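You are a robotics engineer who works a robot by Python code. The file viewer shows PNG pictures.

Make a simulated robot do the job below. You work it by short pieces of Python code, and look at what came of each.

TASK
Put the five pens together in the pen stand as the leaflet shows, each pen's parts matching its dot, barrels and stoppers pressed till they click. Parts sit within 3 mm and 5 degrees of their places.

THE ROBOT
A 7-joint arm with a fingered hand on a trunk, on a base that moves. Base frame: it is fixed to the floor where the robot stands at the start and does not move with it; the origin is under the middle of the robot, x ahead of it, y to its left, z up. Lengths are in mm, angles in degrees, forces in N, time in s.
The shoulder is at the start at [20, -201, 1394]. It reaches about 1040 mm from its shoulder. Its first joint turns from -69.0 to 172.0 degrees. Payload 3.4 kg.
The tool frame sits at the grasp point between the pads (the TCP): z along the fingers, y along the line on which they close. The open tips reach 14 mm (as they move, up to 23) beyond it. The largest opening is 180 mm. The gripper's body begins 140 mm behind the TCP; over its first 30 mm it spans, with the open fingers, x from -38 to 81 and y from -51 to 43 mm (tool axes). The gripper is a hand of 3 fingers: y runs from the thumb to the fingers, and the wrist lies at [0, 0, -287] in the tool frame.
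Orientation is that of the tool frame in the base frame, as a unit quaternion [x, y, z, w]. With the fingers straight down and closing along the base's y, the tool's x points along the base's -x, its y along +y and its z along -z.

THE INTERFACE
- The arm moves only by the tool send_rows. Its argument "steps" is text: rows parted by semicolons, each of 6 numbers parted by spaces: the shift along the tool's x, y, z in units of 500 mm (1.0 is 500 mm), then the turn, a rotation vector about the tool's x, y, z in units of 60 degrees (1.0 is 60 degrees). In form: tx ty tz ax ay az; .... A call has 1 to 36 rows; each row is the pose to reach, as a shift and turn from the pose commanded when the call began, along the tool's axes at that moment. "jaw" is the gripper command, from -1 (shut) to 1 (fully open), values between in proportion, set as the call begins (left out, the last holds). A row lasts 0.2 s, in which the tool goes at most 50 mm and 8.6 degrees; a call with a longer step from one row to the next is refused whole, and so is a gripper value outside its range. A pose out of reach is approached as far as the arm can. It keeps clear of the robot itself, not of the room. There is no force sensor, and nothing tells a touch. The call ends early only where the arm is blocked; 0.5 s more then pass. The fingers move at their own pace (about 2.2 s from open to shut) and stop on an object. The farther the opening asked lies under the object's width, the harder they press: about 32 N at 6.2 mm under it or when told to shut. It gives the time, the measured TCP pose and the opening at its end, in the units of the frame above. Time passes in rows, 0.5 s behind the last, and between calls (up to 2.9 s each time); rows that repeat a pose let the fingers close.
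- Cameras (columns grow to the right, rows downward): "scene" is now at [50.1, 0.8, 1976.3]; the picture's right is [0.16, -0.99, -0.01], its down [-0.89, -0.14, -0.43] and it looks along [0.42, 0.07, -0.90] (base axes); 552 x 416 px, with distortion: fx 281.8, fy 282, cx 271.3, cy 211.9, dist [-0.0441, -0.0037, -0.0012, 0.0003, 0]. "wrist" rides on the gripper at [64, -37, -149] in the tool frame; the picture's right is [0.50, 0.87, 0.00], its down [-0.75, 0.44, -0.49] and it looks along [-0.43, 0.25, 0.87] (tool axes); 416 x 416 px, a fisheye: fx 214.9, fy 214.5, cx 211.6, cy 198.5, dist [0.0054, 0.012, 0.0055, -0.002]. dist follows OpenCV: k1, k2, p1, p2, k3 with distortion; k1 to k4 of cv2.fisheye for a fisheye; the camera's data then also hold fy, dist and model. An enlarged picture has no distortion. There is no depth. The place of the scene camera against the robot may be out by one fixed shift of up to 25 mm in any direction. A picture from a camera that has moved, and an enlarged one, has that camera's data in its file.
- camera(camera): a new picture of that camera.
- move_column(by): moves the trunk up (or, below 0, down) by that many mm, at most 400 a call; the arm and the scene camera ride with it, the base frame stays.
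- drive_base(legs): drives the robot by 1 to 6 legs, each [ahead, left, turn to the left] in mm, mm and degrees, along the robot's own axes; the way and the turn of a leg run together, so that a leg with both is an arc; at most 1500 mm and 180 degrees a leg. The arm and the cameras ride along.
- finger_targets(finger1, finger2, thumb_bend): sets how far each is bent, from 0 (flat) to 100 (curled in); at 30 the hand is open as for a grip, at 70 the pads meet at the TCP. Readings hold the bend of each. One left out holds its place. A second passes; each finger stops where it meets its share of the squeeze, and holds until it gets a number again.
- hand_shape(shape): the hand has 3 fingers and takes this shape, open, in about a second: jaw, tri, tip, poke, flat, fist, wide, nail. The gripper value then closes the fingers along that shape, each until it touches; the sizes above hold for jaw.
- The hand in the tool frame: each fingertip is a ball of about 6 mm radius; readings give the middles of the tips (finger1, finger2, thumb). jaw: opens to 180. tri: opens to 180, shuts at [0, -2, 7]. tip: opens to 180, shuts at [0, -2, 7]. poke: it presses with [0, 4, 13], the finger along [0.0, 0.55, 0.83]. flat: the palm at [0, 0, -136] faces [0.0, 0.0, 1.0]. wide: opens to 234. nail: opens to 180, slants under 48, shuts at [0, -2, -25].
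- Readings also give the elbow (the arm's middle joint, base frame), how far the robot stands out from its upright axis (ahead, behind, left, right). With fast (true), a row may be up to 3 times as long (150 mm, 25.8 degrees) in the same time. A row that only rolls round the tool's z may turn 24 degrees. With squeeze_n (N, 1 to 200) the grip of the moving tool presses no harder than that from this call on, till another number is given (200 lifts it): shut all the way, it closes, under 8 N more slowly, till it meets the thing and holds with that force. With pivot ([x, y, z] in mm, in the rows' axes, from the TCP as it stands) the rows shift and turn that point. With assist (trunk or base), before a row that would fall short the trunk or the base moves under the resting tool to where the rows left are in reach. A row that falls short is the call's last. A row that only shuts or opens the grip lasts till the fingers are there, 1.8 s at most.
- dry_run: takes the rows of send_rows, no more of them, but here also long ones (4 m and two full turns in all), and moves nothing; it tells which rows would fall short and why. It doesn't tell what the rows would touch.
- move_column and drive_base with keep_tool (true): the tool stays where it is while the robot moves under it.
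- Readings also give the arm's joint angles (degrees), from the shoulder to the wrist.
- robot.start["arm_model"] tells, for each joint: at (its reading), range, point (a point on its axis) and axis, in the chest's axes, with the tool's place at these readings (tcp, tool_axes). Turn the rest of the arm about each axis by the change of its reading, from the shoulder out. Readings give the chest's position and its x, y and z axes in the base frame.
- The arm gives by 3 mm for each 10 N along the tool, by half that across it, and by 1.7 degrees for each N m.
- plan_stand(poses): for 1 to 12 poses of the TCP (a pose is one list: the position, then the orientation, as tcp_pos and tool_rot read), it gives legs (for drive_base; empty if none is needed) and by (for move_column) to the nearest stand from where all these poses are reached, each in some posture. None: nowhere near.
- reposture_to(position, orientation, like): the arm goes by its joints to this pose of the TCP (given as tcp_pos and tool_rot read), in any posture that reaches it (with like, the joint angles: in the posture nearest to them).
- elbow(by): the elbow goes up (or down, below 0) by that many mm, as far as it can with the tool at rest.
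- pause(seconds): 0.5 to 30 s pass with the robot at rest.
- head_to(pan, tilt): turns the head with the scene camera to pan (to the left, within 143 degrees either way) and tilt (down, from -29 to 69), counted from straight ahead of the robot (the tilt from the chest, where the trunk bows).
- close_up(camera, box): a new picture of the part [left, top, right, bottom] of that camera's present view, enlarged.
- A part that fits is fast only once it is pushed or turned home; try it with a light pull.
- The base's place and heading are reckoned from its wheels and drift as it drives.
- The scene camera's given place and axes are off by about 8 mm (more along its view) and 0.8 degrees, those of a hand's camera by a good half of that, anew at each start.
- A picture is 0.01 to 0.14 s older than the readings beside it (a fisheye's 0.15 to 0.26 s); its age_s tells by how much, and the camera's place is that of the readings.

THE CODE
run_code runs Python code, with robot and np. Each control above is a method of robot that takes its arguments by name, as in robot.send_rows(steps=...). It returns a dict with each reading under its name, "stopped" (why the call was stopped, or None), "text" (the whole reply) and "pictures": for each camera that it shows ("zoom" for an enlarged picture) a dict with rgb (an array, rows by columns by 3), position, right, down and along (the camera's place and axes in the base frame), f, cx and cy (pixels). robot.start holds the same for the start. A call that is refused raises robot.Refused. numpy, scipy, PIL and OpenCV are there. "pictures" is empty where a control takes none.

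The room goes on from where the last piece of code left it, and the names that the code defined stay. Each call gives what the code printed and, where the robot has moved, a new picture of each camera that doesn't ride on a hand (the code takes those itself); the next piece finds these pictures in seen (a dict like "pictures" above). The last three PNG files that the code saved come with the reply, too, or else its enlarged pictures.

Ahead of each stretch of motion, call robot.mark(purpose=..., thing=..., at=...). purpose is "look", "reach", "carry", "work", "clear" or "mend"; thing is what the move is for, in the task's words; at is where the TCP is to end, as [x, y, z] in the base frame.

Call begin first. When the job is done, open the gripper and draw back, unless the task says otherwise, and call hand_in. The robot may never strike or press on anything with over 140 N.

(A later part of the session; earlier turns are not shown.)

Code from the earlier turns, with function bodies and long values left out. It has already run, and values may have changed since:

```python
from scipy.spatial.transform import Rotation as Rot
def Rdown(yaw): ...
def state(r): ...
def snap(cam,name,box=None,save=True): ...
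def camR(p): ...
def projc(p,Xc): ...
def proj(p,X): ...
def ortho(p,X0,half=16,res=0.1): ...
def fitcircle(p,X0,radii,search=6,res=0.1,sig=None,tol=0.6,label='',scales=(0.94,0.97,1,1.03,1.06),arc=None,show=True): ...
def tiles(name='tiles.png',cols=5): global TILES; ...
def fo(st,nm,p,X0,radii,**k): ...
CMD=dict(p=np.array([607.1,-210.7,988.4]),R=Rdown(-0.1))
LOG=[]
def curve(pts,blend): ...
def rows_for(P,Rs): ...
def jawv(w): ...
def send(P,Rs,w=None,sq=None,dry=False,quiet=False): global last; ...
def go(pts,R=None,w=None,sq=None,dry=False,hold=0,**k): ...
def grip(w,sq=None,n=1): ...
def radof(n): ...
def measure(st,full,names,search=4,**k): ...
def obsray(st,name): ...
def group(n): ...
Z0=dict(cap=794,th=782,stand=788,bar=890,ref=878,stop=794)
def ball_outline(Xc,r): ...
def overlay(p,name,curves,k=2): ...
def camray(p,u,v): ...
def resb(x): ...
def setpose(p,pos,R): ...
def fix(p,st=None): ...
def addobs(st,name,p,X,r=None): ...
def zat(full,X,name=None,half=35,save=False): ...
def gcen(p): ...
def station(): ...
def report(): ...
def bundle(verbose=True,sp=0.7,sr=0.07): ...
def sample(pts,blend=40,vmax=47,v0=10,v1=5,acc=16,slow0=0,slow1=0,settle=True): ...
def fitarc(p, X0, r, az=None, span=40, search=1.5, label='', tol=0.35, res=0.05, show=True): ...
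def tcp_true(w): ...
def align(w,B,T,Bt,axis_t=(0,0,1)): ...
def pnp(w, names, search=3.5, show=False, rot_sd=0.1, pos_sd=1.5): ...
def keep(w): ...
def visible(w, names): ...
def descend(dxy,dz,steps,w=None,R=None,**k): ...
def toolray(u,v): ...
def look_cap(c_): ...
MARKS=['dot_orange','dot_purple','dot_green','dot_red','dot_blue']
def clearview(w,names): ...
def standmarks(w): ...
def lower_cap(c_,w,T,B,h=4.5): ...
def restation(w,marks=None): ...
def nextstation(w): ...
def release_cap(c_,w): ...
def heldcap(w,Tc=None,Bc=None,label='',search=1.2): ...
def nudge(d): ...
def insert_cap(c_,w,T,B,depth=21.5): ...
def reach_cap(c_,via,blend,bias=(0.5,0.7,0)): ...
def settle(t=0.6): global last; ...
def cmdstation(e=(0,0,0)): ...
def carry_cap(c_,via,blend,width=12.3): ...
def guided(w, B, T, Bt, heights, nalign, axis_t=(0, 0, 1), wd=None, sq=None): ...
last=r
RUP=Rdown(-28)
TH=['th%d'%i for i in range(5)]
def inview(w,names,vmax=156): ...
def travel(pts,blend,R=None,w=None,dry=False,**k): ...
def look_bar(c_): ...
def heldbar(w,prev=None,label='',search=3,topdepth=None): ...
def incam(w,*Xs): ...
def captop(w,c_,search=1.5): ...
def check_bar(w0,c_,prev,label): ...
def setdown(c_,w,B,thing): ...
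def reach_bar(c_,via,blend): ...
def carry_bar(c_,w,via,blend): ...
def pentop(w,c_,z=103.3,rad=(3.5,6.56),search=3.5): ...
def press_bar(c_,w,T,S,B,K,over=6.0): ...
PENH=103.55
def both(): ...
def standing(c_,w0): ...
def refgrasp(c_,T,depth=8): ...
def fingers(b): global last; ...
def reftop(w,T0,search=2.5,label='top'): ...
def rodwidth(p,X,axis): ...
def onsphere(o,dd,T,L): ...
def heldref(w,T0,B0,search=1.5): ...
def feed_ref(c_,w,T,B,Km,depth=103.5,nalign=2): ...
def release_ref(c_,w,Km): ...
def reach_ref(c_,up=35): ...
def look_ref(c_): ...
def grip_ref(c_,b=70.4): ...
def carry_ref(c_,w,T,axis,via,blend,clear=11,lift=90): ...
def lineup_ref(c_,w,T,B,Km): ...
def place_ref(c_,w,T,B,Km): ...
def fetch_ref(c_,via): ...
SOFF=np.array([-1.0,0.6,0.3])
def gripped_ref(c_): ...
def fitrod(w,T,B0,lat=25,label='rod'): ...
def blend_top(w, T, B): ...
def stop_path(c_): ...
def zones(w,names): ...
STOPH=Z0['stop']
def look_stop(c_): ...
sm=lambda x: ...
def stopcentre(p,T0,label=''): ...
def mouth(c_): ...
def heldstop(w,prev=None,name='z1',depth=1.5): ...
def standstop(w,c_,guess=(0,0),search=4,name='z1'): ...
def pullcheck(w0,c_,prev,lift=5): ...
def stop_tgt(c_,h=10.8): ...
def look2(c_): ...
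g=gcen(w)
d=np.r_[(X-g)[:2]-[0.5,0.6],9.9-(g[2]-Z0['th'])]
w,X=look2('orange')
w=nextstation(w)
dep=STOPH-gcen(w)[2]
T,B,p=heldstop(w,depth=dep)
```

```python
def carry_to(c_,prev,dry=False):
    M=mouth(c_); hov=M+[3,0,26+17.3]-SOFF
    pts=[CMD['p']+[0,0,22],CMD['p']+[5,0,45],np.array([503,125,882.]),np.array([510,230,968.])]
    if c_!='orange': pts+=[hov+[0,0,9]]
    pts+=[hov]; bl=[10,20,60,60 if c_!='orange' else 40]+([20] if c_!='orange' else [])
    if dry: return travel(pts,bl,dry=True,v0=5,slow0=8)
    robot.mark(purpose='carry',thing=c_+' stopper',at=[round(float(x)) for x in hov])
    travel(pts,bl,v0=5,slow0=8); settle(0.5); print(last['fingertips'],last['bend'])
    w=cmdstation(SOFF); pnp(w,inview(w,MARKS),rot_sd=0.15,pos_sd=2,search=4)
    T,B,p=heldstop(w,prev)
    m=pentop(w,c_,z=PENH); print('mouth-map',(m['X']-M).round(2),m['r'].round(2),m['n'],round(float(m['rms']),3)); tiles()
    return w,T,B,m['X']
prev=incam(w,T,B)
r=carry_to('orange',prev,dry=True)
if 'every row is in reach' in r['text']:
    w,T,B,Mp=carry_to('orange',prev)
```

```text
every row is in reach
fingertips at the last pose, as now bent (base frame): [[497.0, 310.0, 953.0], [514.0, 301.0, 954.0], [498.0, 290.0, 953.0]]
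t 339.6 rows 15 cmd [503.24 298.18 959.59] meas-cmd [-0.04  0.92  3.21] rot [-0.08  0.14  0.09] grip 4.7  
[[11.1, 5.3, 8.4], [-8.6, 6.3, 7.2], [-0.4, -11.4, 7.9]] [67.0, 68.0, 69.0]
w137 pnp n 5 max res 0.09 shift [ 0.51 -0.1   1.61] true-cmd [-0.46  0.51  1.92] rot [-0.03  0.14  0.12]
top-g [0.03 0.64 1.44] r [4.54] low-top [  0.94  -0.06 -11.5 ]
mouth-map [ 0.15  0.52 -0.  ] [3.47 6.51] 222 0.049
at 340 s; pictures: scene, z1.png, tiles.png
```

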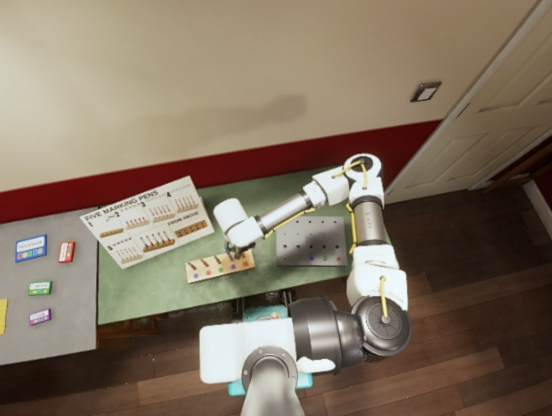

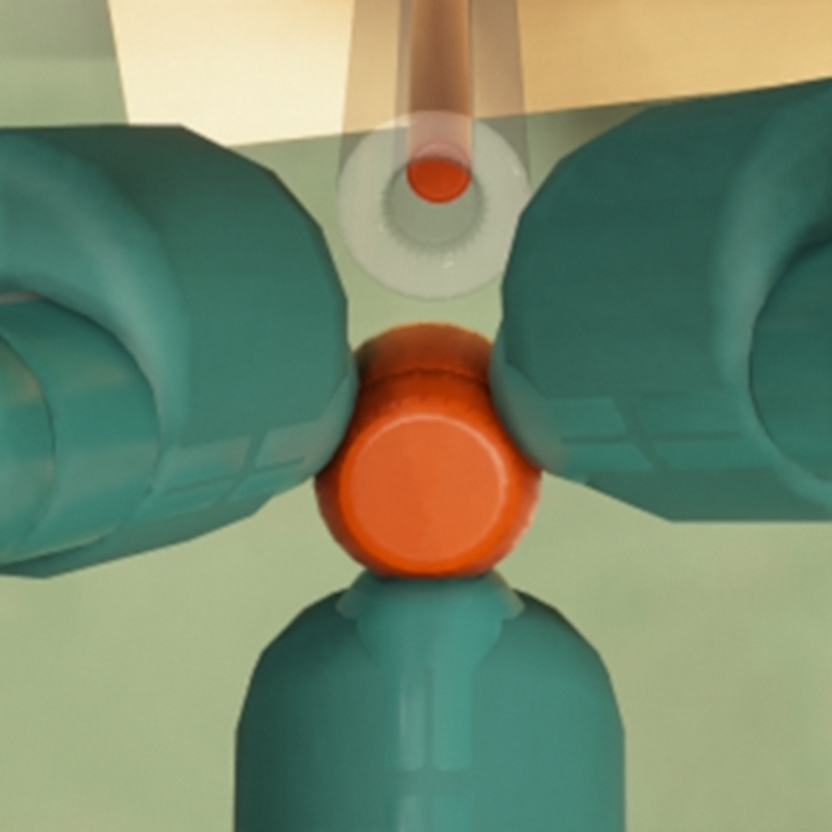

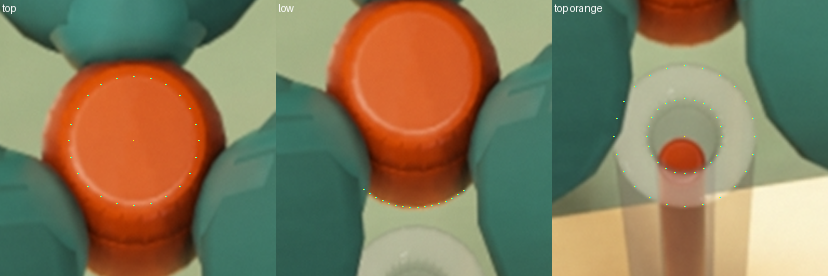

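```python
def lower1(w,T,B,Mp,c_):
    prev=incam(w,T,B); h0=(B-Mp)[2]
    robot.mark(purpose='carry',thing=c_+' stopper',at=[round(float(x)) for x in Mp+[0,0,17.3]])
    guided(w,B,T,Mp,[8+(h0-8)*u for u in (0.8,0.48,0.2,0.06,0.01,0)],4); settle(0.5)
    w=nextstation(w); pnp(w,inview(w,MARKS),rot_sd=0.15,pos_sd=2,search=4)
    T,B,p=heldstop(w,prev)
    R_=fitarc(p,Mp,6.5,span=40,search=1.2,label='rim'); print('low-mouth',(B-Mp).round(2),'rim-mouth',(R_-Mp).round(2)); tiles()
    return w,T,B,(Mp+R_)/2
w,T,B,Mq=lower1(w,T,B,Mp,'orange')
```

```text
t 341.7 rows 6 cmd [500.31 298.13 940.05] meas-cmd [0.59 0.07 1.55] rot [ 0.23 -0.2   0.08] grip 4.7  
w138 pnp n 5 max res 0.08 shift [-0.02 -0.4  -0.98] true-cmd [-0.49  0.05  0.94] rot [ 0.22 -0.07  0.09]
top-g [0.13 0.63 1.43] r [4.48] low-top [  0.22   0.   -11.5 ]
low-mouth [ 0.19 -0.43  7.06] rim-mouth [0.02 0.06 0.  ]
at 342 s; pictures: scene, z1.png, tiles.png
```

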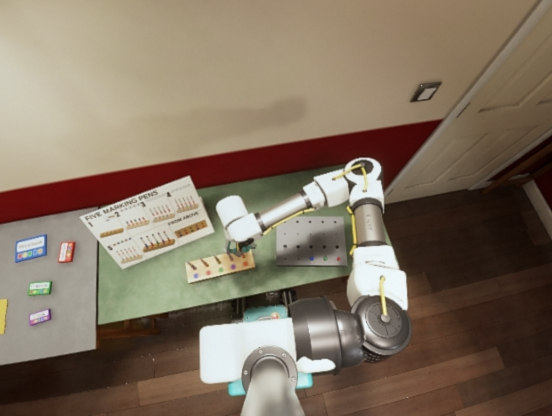

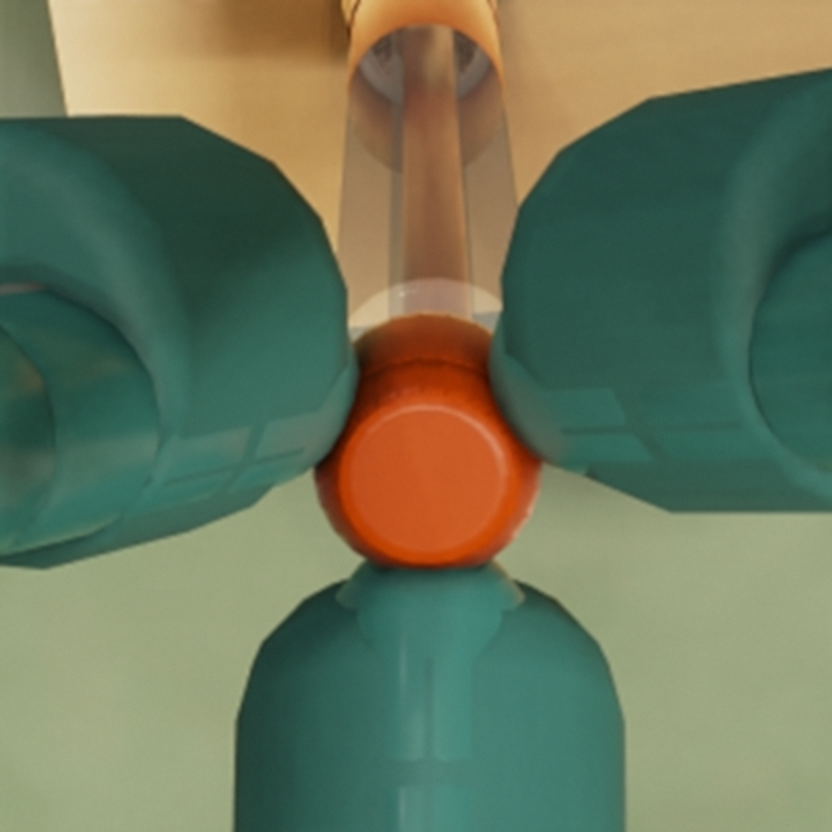

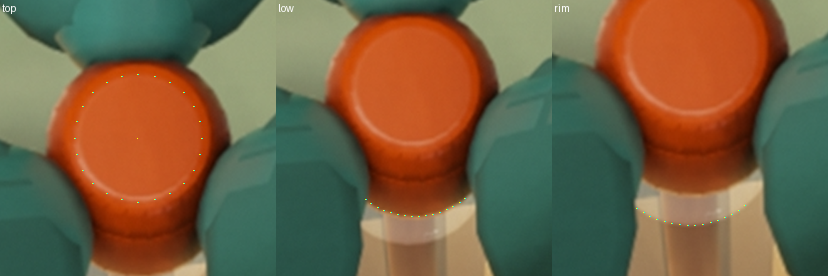

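```python
def lower2(w,T,B,Mq,c_):
    prev=incam(w,T,B); h0=(B-Mq)[2]
    guided(w,B,B+[0,0,11.5],Mq,[h0-0.6]+[h0*u for u in (0.65,0.35,0.1,0.0)],1); 
    print(last['fingertips'],last['bend'])
    w=nextstation(w); pnp(w,inview(w,MARKS),rot_sd=0.15,pos_sd=2,search=4)
    T,B,p=heldstop(w,prev); print('low-mouth',(B-Mq).round(2)); tiles()
    return w,T,B
w,T,B=lower2(w,T,B,Mq,'orange')
```

```text
t 343.4 rows 5 cmd [500.13 298.59 932.99] meas-cmd [0.57 1.81 3.11] rot [ 0.23 -0.2   0.08] grip 4.7  
[[11.1, 5.3, 8.4], [-8.6, 6.3, 7.2], [-0.4, -11.4, 7.9]] [67.0, 68.0, 69.0]
w139 pnp n 5 max res 0.05 shift [-0.28 -0.16  2.09] true-cmd [-0.79 -0.1   3.02] rot [ 0.27 -0.06  0.09]
top-g [0.23 0.65 1.44] r [4.49] low-top [  0.14  -0.06 -11.5 ]
low-mouth [-0.27 -0.18  2.08]
at 343 s; pictures: scene, z1.png, tiles.png
```

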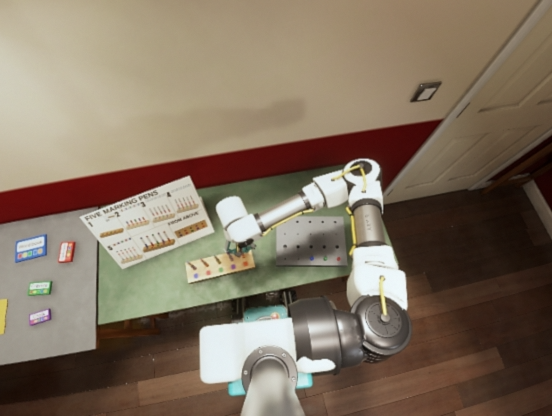

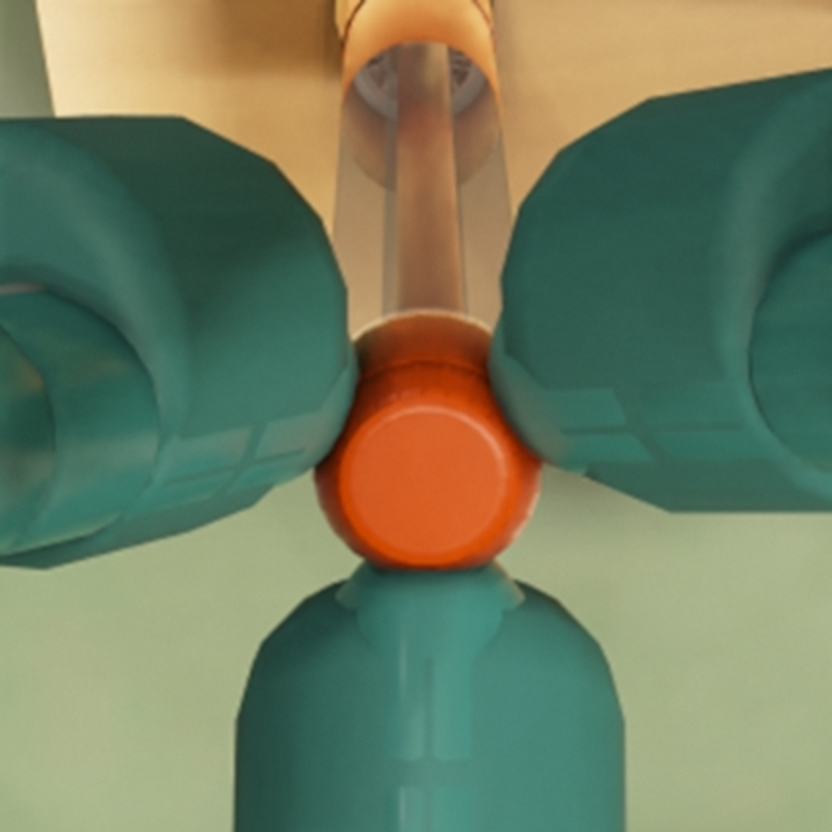

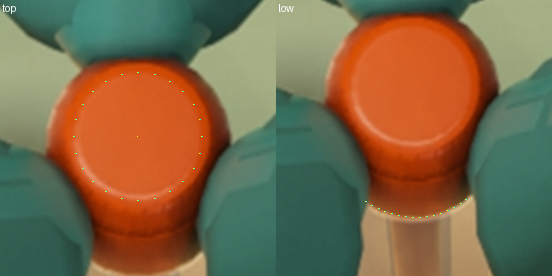

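```python
prev=incam(w,T,B); p0=CMD['p'].copy(); P_seat=p0.copy()
robot.mark(purpose='work',thing='orange stopper',at=[500,298,928])
send([p0+[0,-0.25*z,-z] for z in (1.5,3,4.5,5,5)],[CMD['R']]*5)
print(last['fingertips'],last['bend'])
w=nextstation(w); pnp(w,inview(w,MARKS),rot_sd=0.3,pos_sd=4,search=5)
T,B,p=heldstop(w,prev); print('low-mouth',(B-Mq).round(2)); tiles()
```

```text
t 344.4 rows 5 cmd [500.13 297.34 927.99] meas-cmd [0.27 2.66 4.71] rot [ 0.23 -0.2   0.08] grip 4.9  
[[11.2, 5.3, 8.1], [-8.6, 6.3, 7.2], [-0.4, -11.4, 7.9]] [67.0, 68.0, 69.0]
w140 pnp n 5 max res 0.06 shift [0.23 1.57 0.42] true-cmd [-0.52  1.41  3.46] rot [ 0.21 -0.1   0.11]
top-g [1.28 0.68 1.43] r [4.57] low-top [ -0.14  -0.16 -11.5 ]
low-mouth [ 0.77  0.   -2.48]
at 344 s; pictures: scene, z1.png, tiles.png
```

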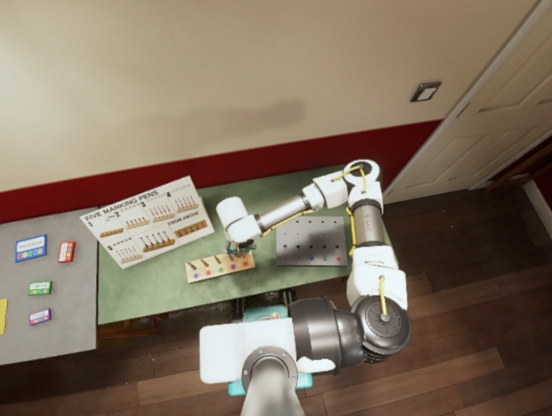

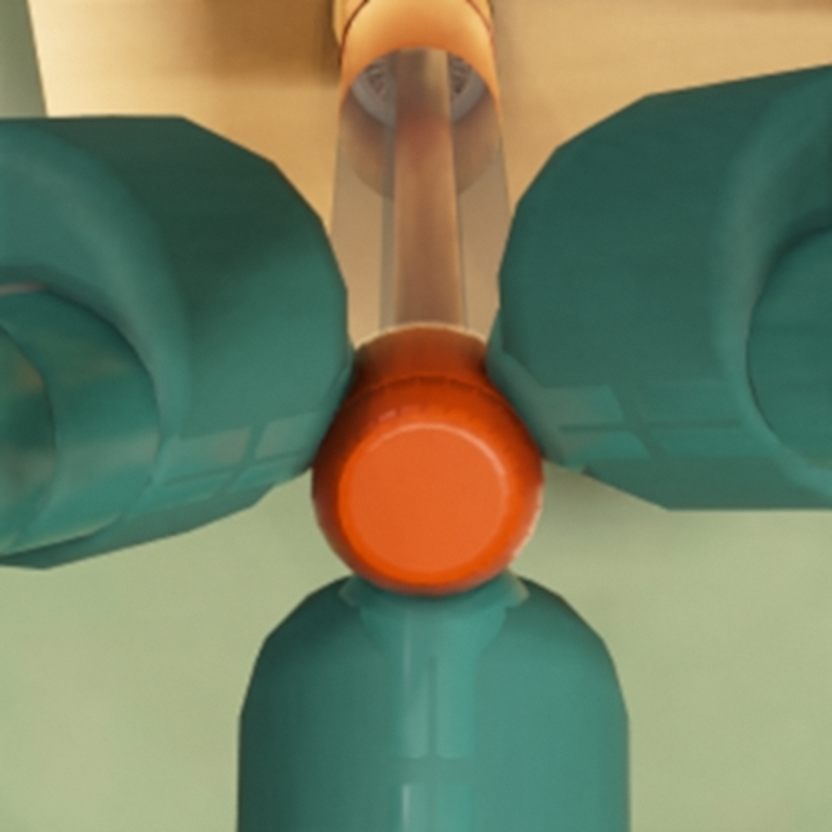

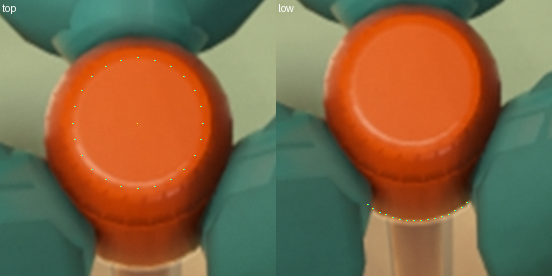

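```python
send([CMD['p']+[0,0,-0.2]],[CMD['R']],sq=200); print(last['fingertips'],last['bend'])
fingers(69.0)
w=nextstation(w); pnp(w,inview(w,MARKS),rot_sd=0.3,pos_sd=3,search=5)
dep=(Mq[2]+12-gcen(w)[2]); T,B,p=heldstop(w,depth=dep); print('low-mouth',(B-Mq).round(2)); tiles()
```

```text
t 345.2 rows 1 cmd [500.13 297.34 927.79] meas-cmd [0.37 1.36 2.01] rot [ 0.23 -0.2   0.08] grip 4.8  
[[8.2, 7.4, 5.5], [-10.8, 5.4, 7.1], [-0.1, -10.9, 5.9]] [68.0, 67.0, 67.0]
t 346.6 bend [70.0, 67.0, 69.0] tips [[2.1, 9.4, 5.1], [-15.6, -1.8, 6.7], [0.2, -10.1, 8.4]] radii [ 9.6 15.7 10.1] grip 4.8 None
w141 pnp n 5 max res 0.24 shift [-0.12  1.06 -1.54] true-cmd [-0.53  1.57  1.94] rot [-0.08 -0.08  0.04]
top-g [ 3.17 -2.47  6.13] r [4.49] low-top [ -1.64  -1.66 -11.5 ]
low-mouth [ 1.14 -4.53  0.5 ]
at 348 s; pictures: scene, z1.png, tiles.png
```

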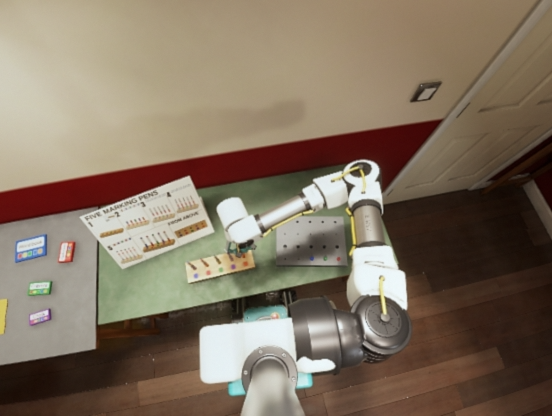

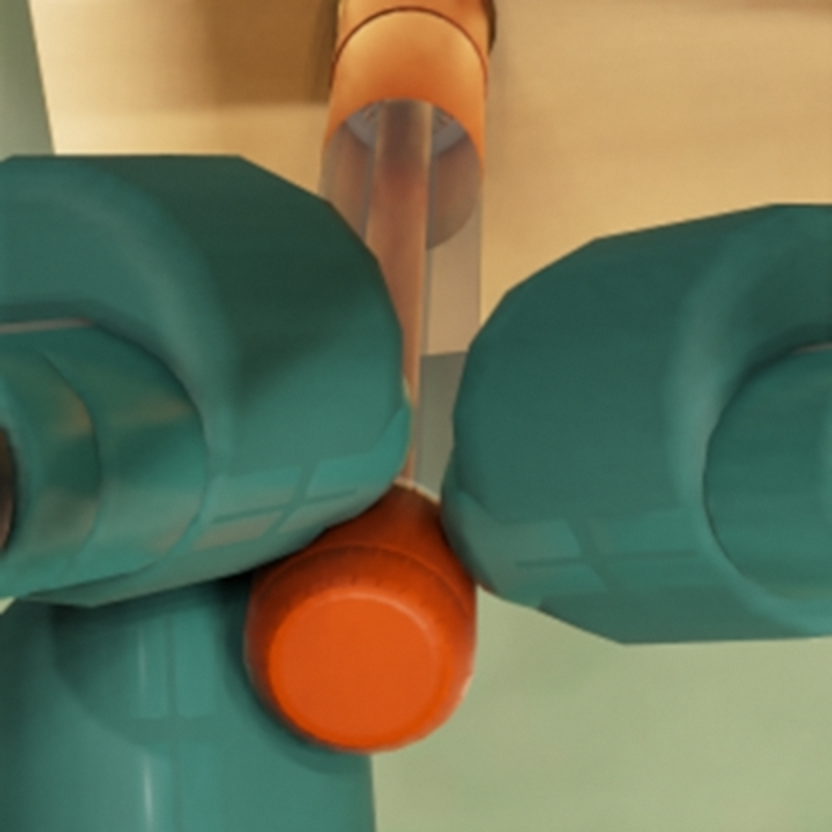

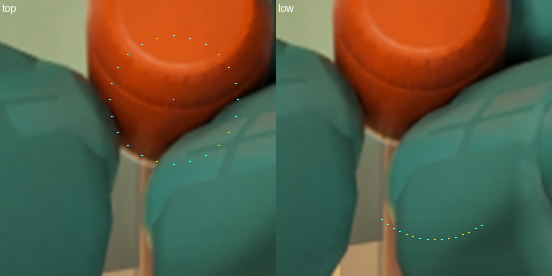

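```python
robot.mark(purpose='mend',thing='orange stopper',at=[500,297,928])
fingers(61.5); settle(0.6)
w=nextstation(w); pnp(w,inview(w,MARKS),rot_sd=0.3,pos_sd=3,search=4)
M=mouth('orange'); p=zat(w,M+[0,0,0],'z2',half=40,save=True)
snap('wrist','w0');
```

```text
t 349.4 bend [61.0, 61.0, 61.0] tips [[22.9, 13.3, 7.3], [-23.8, 12.3, 6.8], [-0.1, -25.9, 6.9]] radii [26.5 26.8 25.9] grip 30.8 None
w142 pnp n 5 max res 0.05 shift [ 0.11 -0.56 -0.91] true-cmd [-0.43  0.98  1.03] rot [ 0.25 -0.06  0.07]
at 350 s; pictures: scene, z2.png, w0.png
```

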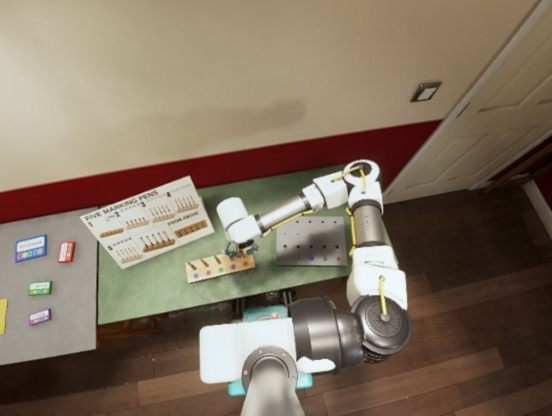

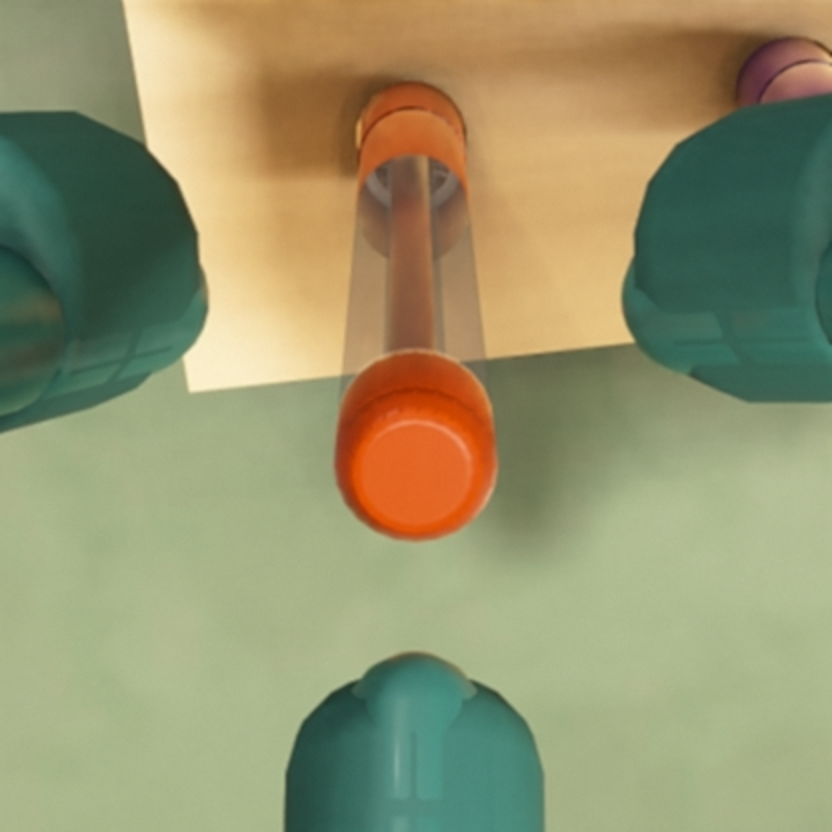

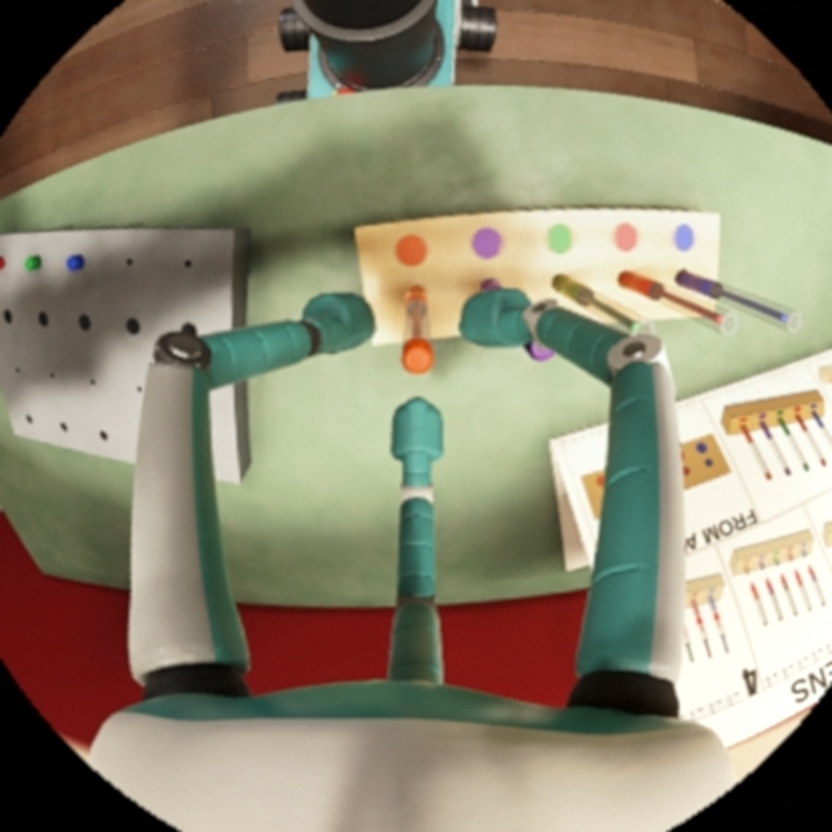

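```python
T,B,p=standstop(w,'orange')
def regrip(w,T,B,c_,below=7.3):
    Gt=np.r_[(T[:2]+B[:2])/2-[0.5,0.5],T[2]-below]; e=tcp_true(w)-CMD['p']
    tgt=Gt+[0,0,7.3]-e; print('move',(tgt-CMD['p']).round(2))
    p0=CMD['p'].copy(); R0=CMD['R']; dv=(RUP*R0.inv()).as_rotvec()
    us=(0.45,0.9,1)
    send([p0+(tgt-p0)*u for u in us],[Rot.from_rotvec(dv*u)*R0 for u in us],w=24,sq=200)
    w=nextstation(w); pnp(w,inview(w,MARKS),rot_sd=0.3,pos_sd=3,search=4)
    T,B,p=standstop(w,c_); tiles(); print(last['fingertips'])
    return w,T,B
w,T,B=regrip(w,T,B,'orange')
```

```text
top-mouth [-0.03 -0.09 11.5 ] [4.53] low-top [ -0.02  -0.1  -11.5 ] top-g [0.09 0.3  6.54]
move [-1.01 -0.18 -0.73]
t 351.2 rows 3 cmd [499.12 297.16 927.06] meas-cmd [0.18 3.04 1.54] rot [0.31 0.28 0.09] grip 23.1  
w143 pnp n 5 max res 0.06 shift [0.31 0.19 0.67] true-cmd [-0.09  1.41  1.71] rot [0.27 0.34 0.05]
top-mouth [ 1.97 -1.59 11.5 ] [4.94] low-top [ -0.92   0.34 -11.5 ] top-g [ 2.22 -1.41  6.62]
[[15.0, 8.9, 6.9], [-13.5, 8.6, 6.7], [-0.7, -18.1, 7.1]]
at 351 s; pictures: scene, z1.png, tiles.png
```

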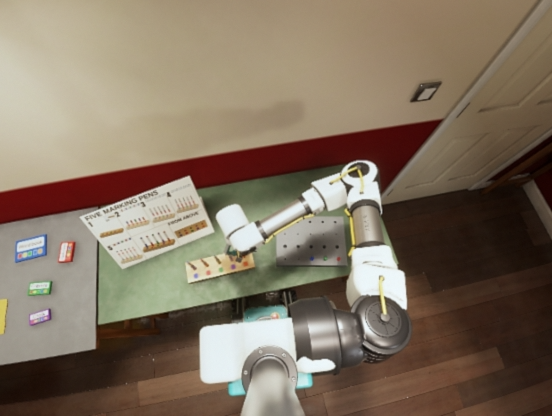

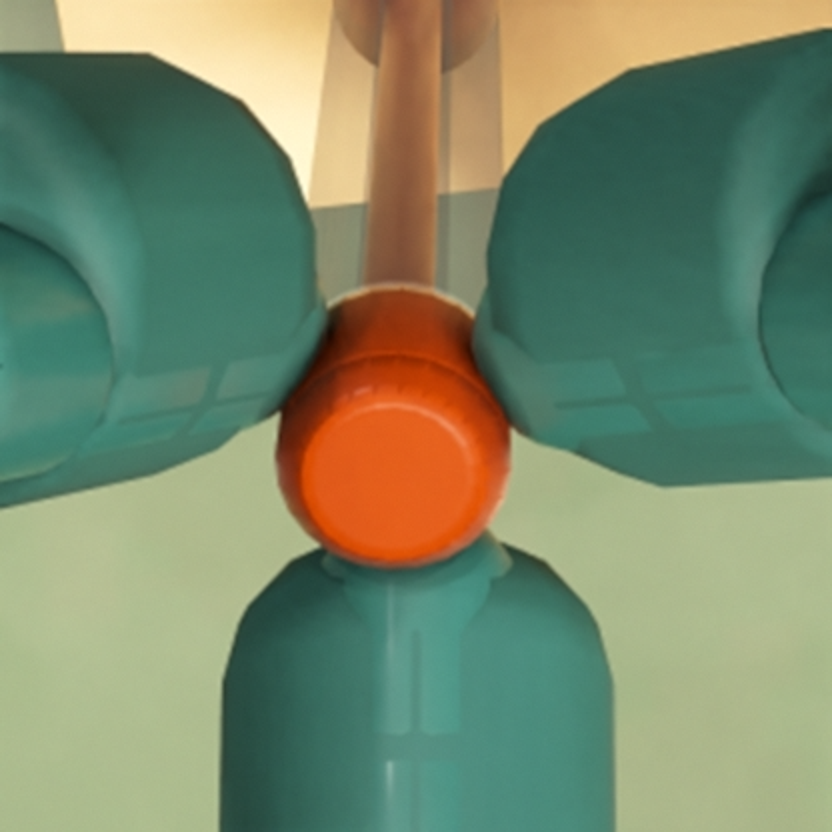

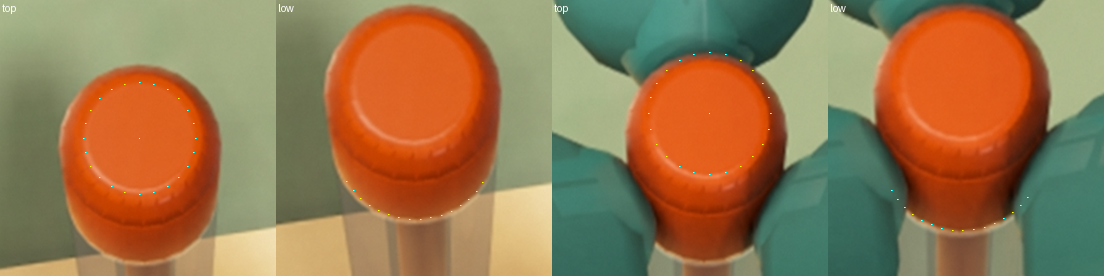

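```python
w=nextstation(w); pnp(w,inview(w,MARKS),rot_sd=0.3,pos_sd=3,search=4)
T,B,p=standstop(w,'orange'); tiles(); print(seen['scene'].get('age_s'), w.get('age_s'))
```

```text
w144 pnp n 5 max res 0.05 shift [-0.01 -0.2   0.27] true-cmd [-0.14  1.35  1.96] rot [0.26 0.36 0.01]
top-mouth [ 2.05 -1.6  11.5 ] [4.96] low-top [ -0.96   0.3  -11.5 ] top-g [ 2.35 -1.36  6.37]
0.088 0.174
at 351 s; pictures: z1.png, tiles.png
```

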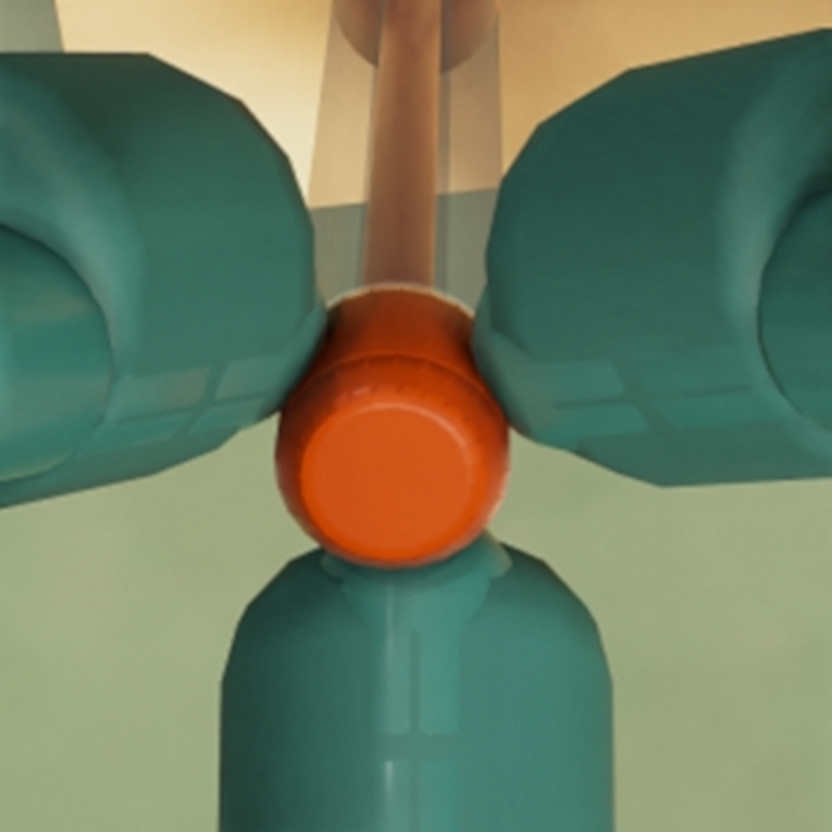

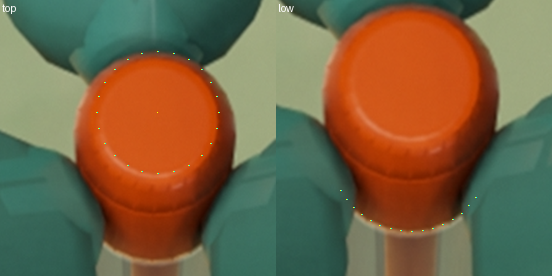

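```python
robot.mark(purpose='reach',thing='orange stopper',at=[499,297,926])
nudge([-0.1,-0.3,-1.0]); print(last['fingertips']); grip(10); print(last['fingertips'],last['bend'])
w=nextstation(w); pnp(w,inview(w,MARKS),rot_sd=0.3,pos_sd=3,search=4)
T,B,p=standstop(w,'orange'); tiles()
```

```text
t 352.1 rows 1 cmd [499.02 296.86 926.06] meas-cmd [0.88 1.44 1.34] rot [0.33 0.39 0.09] grip 22.7  
[[16.3, 10.0, 7.3], [-17.0, 8.5, 7.4], [0.3, -18.1, 7.4]]
t 353.2 rows 1 cmd [499.02 296.86 926.06] meas-cmd [0.88 1.64 1.34] rot [0.33 0.39 0.09] grip 9.7  
[[11.0, 5.6, 8.6], [-10.7, 6.2, 7.0], [0.6, -11.6, 7.2]] [67.0, 67.0, 68.0]
w145 pnp n 5 max res 0.09 shift [-0.39 -0.09 -0.36] true-cmd [-0.59  1.24  1.58] rot [0.23 0.38 0.06]
top-mouth [ 0.65 -0.03 11.5 ] [4.55] low-top [ -0.08  -0.2  -11.5 ] top-g [1.5  0.62 7.76]
at 353 s; pictures: scene, z1.png, tiles.png
```

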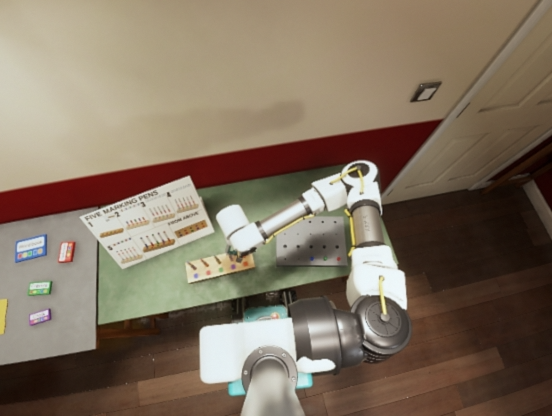

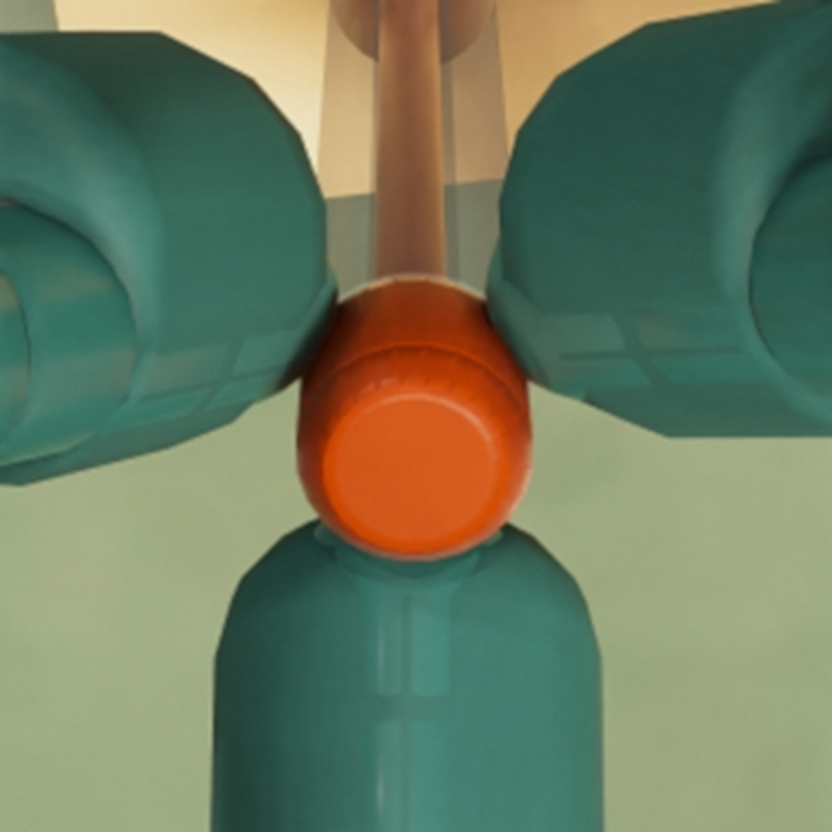

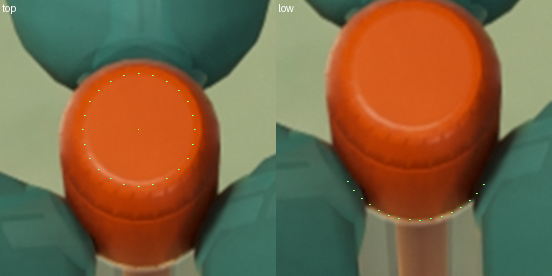

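```python
settle(0.5); print(last['grip_width'],last['fingertips'],last['bend'])
w=nextstation(w); pnp(w,inview(w,MARKS),rot_sd=0.3,pos_sd=3,search=4)
T,B,p=standstop(w,'orange'); tiles()
for L in LOG:
    r=L['r']
    if 95<r['t']<150 or 175<r['t']<192: print(r['t'],L['cmd'].round(1),r['shape'],r['grip_width'],r['bend'],r['fingertips'],np.round(np.array(r['tcp_pos'])-L['cmd'],1))
```

```text
9.9 [[9.9, 5.3, 7.3], [-9.7, 5.1, 7.4], [0.6, -11.6, 7.2]] [68.0, 67.0, 68.0]
w146 pnp n 5 max res 0.02 shift [ 0.07 -0.14 -0.21] true-cmd [-0.53  1.16  1.36] rot [0.24 0.35 0.07]
top-mouth [ 0.42 -0.21 11.5 ] [4.55] low-top [  0.    -0.16 -11.5 ] top-g [1.21 0.52 7.97]
99.5 [635.5 108.9 891.5] jaw 24.3 [64.0, 64.0, 64.0] [[17.1, 9.0, 7.9], [-16.4, 9.9, 7.8], [-0.1, -18.8, 7.4]] [0.9 0.1 0.9]
99.9 [636.7 109.  891.5] jaw 24.3 [64.0, 64.0, 64.0] [[17.1, 9.0, 7.9], [-16.4, 9.9, 7.8], [-0.1, -18.8, 7.4]] [-0.4  0.1  0.8]
101.8 [636.7 109.  891.5] jaw 12.8 [68.0, 69.0, 67.0] [[9.3, 4.8, 7.1], [-7.8, 5.0, 6.4], [-0.1, -10.2, 6.2]] [-0.2  0.2  0.7]
106.1 [477.1 453.4 944.6] jaw 12.6 [68.0, 69.0, 67.0] [[9.3, 4.8, 7.1], [-7.8, 5.0, 6.4], [-0.1, -10.2, 6.2]] [0.5 1.2 2.1]
109.2 [477.9 453.  901.5] jaw 12.5 [69.0, 69.0, 67.0] [[9.4, 3.4, 6.0], [-7.8, 5.0, 6.4], [-0.1, -10.2, 6.2]] [1.5 3.5 7.5]
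110.7 [477.9 453.  914.5] jaw 12.2 [69.0, 69.0, 67.0] [[9.4, 3.4, 6.0], [-7.8, 5.0, 6.4], [0.3, -12.0, 5.1]] [0.7 0.2 0.1]
111.6 [477.9 453.  908.6] jaw 12.3 [69.0, 69.0, 67.0] [[9.4, 3.4, 6.0], [-7.8, 5.0, 6.4], [0.3, -12.0, 5.1]] [-0.2  1.7  1.5]
113.0 [477.9 453.  908.6] jaw 25.4 [65.0, 65.0, 64.0] [[16.1, 8.5, 6.3], [-16.6, 8.9, 7.2], [-0.4, -17.4, 6.5]] [-0.2  1.7  1.1]
117.2 [631.7  52.8 891.9] jaw 25.5 [65.0, 65.0, 64.0] [[16.1, 8.5, 6.3], [-16.6, 8.9, 7.2], [-0.4, -17.4, 6.5]] [0.6 1.3 1.5]
118.8 [631.7  52.8 891.9] jaw 15.0 [69.0, 69.0, 67.0] [[7.9, 6.2, 5.8], [-7.1, 4.9, 4.5], [0.4, -10.0, 5.5]] [0.6 1.3 1. ]
123.2 [492.3 350.2 941.6] jaw 15.0 [69.0, 70.0, 67.0] [[9.5, 5.2, 6.1], [-7.1, 4.9, 4.5], [0.4, -10.0, 5.5]] [0.6 1.6 0.8]
126.7 [493.3 348.8 902.1] jaw 15.4 [69.0, 70.0, 67.0] [[9.1, 5.1, 4.9], [-6.8, 4.7, 6.1], [-1.2, -10.8, 4.4]] [0.8 4.5 7. ]
128.4 [493.3 348.8 914.8] jaw 15.5 [69.0, 70.0, 67.0] [[9.1, 5.1, 4.9], [-6.8, 4.7, 6.1], [-1.2, -10.8, 4.4]] [0.6 1.6 0.8]
129.6 [493.3 348.8 909.1] jaw 15.1 [69.0, 70.0, 67.0] [[8.0, 4.3, 5.3], [-6.8, 4.7, 6.1], [0.9, -10.4, 6.3]] [-0.8  1.2  1.6]
131.2 [493.3 348.8 909.1] jaw 24.6 [65.0, 65.0, 65.0] [[15.4, 8.8, 6.7], [-15.1, 9.3, 6.7], [-0.4, -18.1, 6.8]] [-0.2  2.1  0.1]
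135.5 [626.9  -3.1 891.9] jaw 24.6 [65.0, 65.0, 64.0] [[15.4, 8.8, 6.7], [-15.1, 9.3, 6.7], [-0.4, -18.1, 6.8]] [-1.   1.6 -0.4]
137.1 [626.9  -3.1 891.9] jaw 14.2 [69.0, 68.0, 67.0] [[7.4, 5.4, 5.6], [-9.6, 6.6, 6.1], [-0.2, -8.9, 4.8]] [-0.7  1.8 -0.7]
141.2 [499.6 299.3 940.8] jaw 14.3 [70.0, 68.0, 67.0] [[7.4, 5.4, 5.6], [-10.1, 4.8, 5.7], [-0.2, -8.9, 4.8]] [0.1 1.7 0.7]
144.6 [497.9 298.3 901.7] jaw 14.3 [70.0, 69.0, 67.0] [[7.1, 3.4, 4.9], [-9.0, 5.4, 5.2], [0.0, -9.9, 6.0]] [0.  3.6 5.9]
146.3 [497.9 298.3 913.5] jaw 14.4 [70.0, 69.0, 67.0] [[7.4, 4.7, 5.5], [-9.0, 5.4, 5.2], [0.0, -9.9, 6.0]] [-0.1  0.2  1.9]
147.5 [497.9 298.3 907.3] jaw 14.5 [70.0, 69.0, 67.0] [[7.4, 4.7, 5.5], [-9.0, 5.4, 5.2], [-0.1, -10.0, 5.3]] [0.6 1.1 1.9]
149.0 [497.9 298.3 907.3] jaw 24.2 [65.0, 65.0, 64.0] [[15.1, 8.3, 7.2], [-14.9, 9.0, 7.1], [-0.7, -17.8, 6.5]] [0.6 1.6 1.1]
180.4 [468.2 504.5 941.9] jaw 12.6 [69.0, 68.0, 68.0] [[7.6, 5.3, 6.5], [-9.6, 4.9, 5.7], [0.0, -10.0, 6.0]] [-0.2  1.1  3.5]
183.9 [467.5 503.2 901.8] jaw 13.0 [69.0, 69.0, 67.0] [[7.6, 5.3, 6.5], [-9.6, 4.9, 5.7], [0.0, -10.0, 6.0]] [-0.2  1.8  6.2]
185.3 [467.5 503.2 913.6] jaw 12.8 [69.0, 69.0, 67.0] [[7.6, 5.3, 6.5], [-9.6, 4.9, 5.7], [0.0, -10.0, 6.0]] [-1.2  1.4  1.9]
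186.3 [467.5 503.2 908. ] jaw 12.8 [69.0, 69.0, 67.0] [[7.6, 5.3, 6.5], [-9.6, 4.9, 5.7], [0.0, -10.0, 6.0]] [-0.4  1.5  1.4]
187.9 [467.5 503.2 908. ] jaw 22.7 [65.0, 65.0, 65.0] [[15.5, 8.5, 7.1], [-15.1, 9.0, 6.6], [-0.1, -17.8, 6.9]] [-0.5  1.2  1.5]
at 354 s; pictures: scene, z1.png, tiles.png
```

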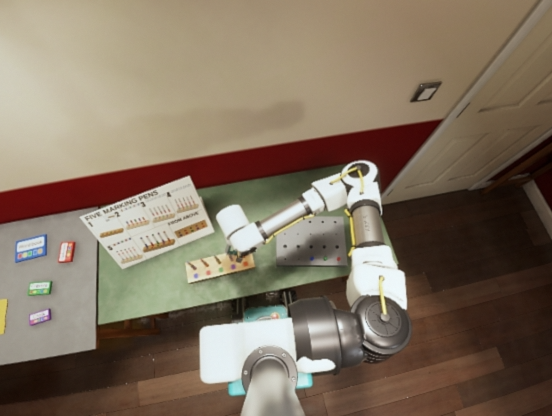

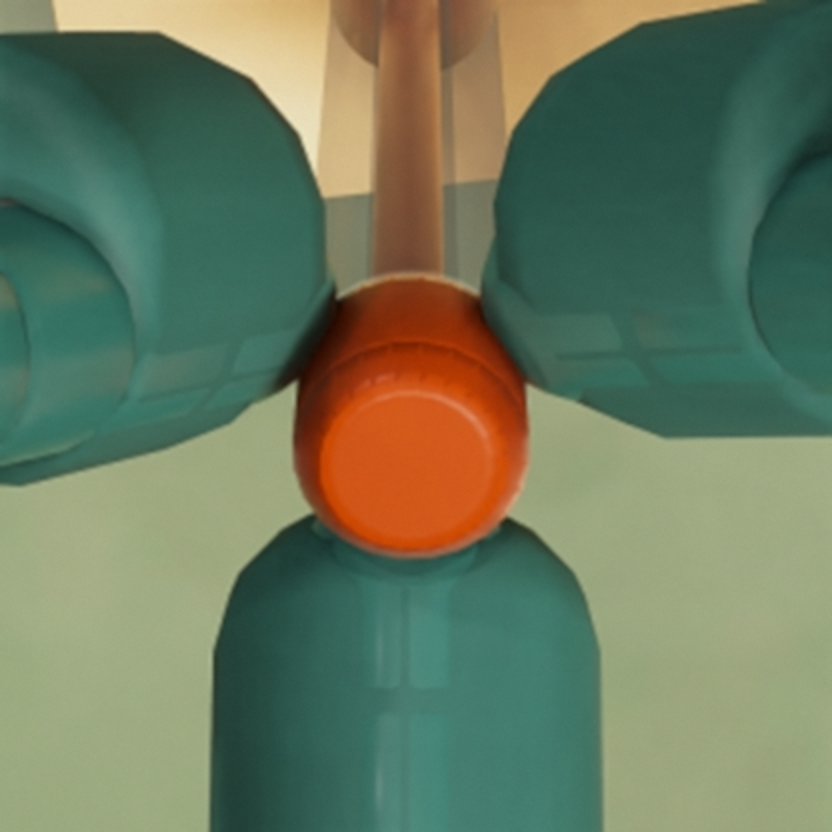

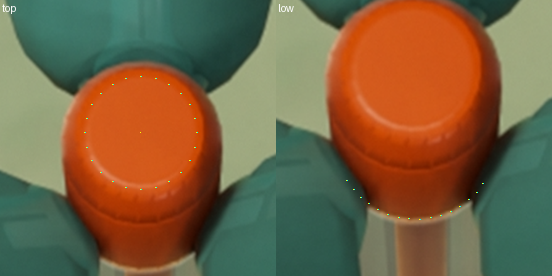

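```python
robot.mark(purpose='mend',thing='orange stopper',at=[499,297,930])
p0=CMD['p'].copy()
send([p0+[0,0,z] for z in (0,1.5,3.5)],[CMD['R']]*3,w=19); print(last['fingertips'])
grip(9.6); print(last['fingertips'],last['bend'])
w=nextstation(w); pnp(w,inview(w,MARKS),rot_sd=0.3,pos_sd=3,search=4)
T,B,p=standstop(w,'orange'); tiles()
```

```text
t 355.1 rows 3 cmd [499.02 296.86 929.56] meas-cmd [-0.42  0.44  1.34] rot [0.33 0.39 0.09] grip 18.4  
[[14.5, 9.1, 7.3], [-13.5, 8.3, 7.0], [-0.8, -16.4, 8.1]]
t 356.1 rows 1 cmd [499.02 296.86 929.56] meas-cmd [-0.12  0.64  1.54] rot [0.33 0.39 0.09] grip 10.2  
[[8.5, 6.1, 6.4], [-8.9, 4.6, 7.1], [-0.5, -7.5, 6.5]] [68.0, 69.0, 68.0]
w147 pnp n 5 max res 0.07 shift [ 0.21 -1.11 -0.53] true-cmd [-0.34  0.15  0.83] rot [0.32 0.39 0.04]
top-mouth [ 1.95  0.23 11.5 ] [4.95] low-top [ -0.5   -0.14 -11.5 ] top-g [2.56 1.96 5.  ]
at 356 s; pictures: scene, z1.png, tiles.png
```

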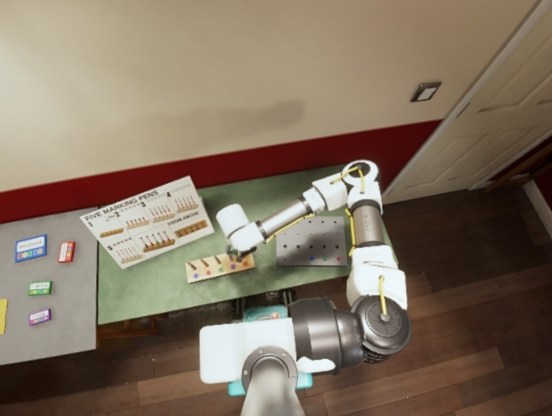

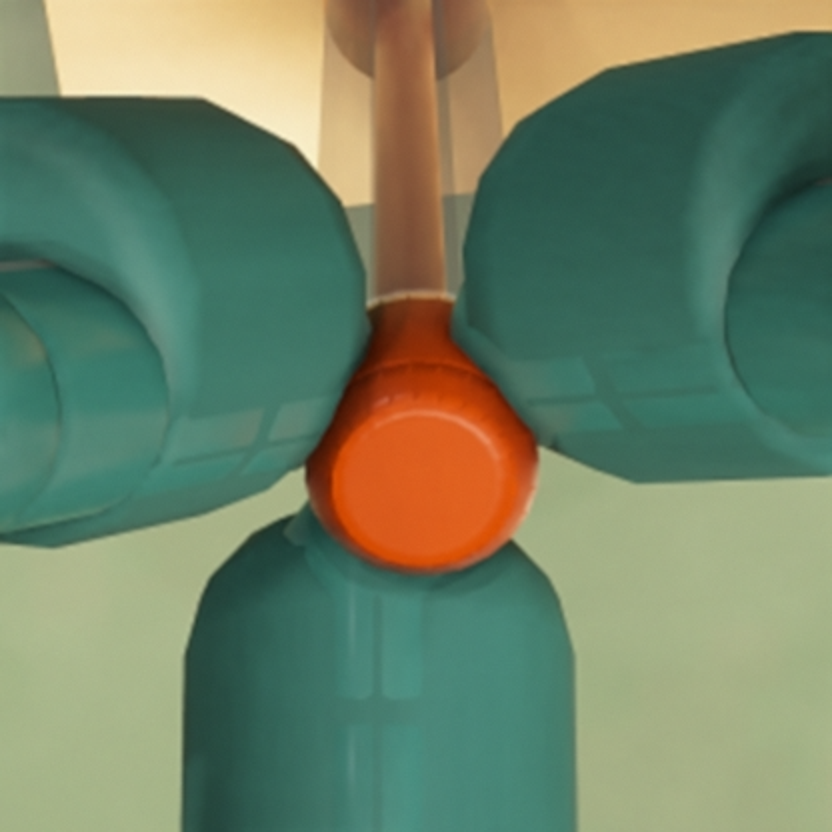

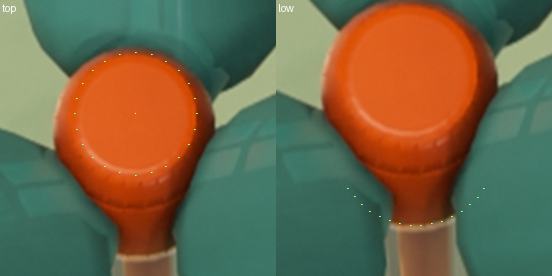

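```python
def press(w,T,B,c_,depth=6.5,dxy=(0,0)):
    prev=incam(w,T,B); p0=CMD['p'].copy(); P_seat=p0+[dxy[0],dxy[1],0]
    robot.mark(purpose='work',thing=c_+' stopper',at=[round(float(x)) for x in P_seat-[0,0,depth]])
    zs=[depth*u for u in (0.25,0.55,0.85,1)]
    send([p0+[dxy[0]*min(1,k/2),dxy[1]*min(1,k/2)-0.3*z,-z] for k,z in zip((1,2,3,4),zs)],[CMD['R']]*4)
    print(last['fingertips'],last['bend'])
    w=nextstation(w); pnp(w,inview(w,MARKS),rot_sd=0.3,pos_sd=5,search=6)
    T,B,p=standstop(w,c_); tiles()
    return w,T,B,P_seat
w,T,B,P_seat=press(w,T,B,'orange',dxy=(-1.3,0))
```

```text
t 357.6 rows 4 cmd [497.72 294.91 923.06] meas-cmd [0.88 1.69 5.14] rot [0.39 0.14 0.12] grip 11.0  
[[9.6, 6.4, 6.2], [-8.7, 4.7, 6.1], [-0.5, -7.5, 6.5]] [68.0, 69.0, 68.0]
w148 pnp n 5 max res 0.05 shift [0.15 1.88 4.42] true-cmd [-0.12  1.81  5.28] rot [0.37 0.2  0.06]
top-mouth [-0.38  0.59 11.5 ] [4.55] low-top [  0.18  -0.5  -11.5 ] top-g [1.29 2.6  7.05]
at 358 s; pictures: scene, z1.png, tiles.png
```

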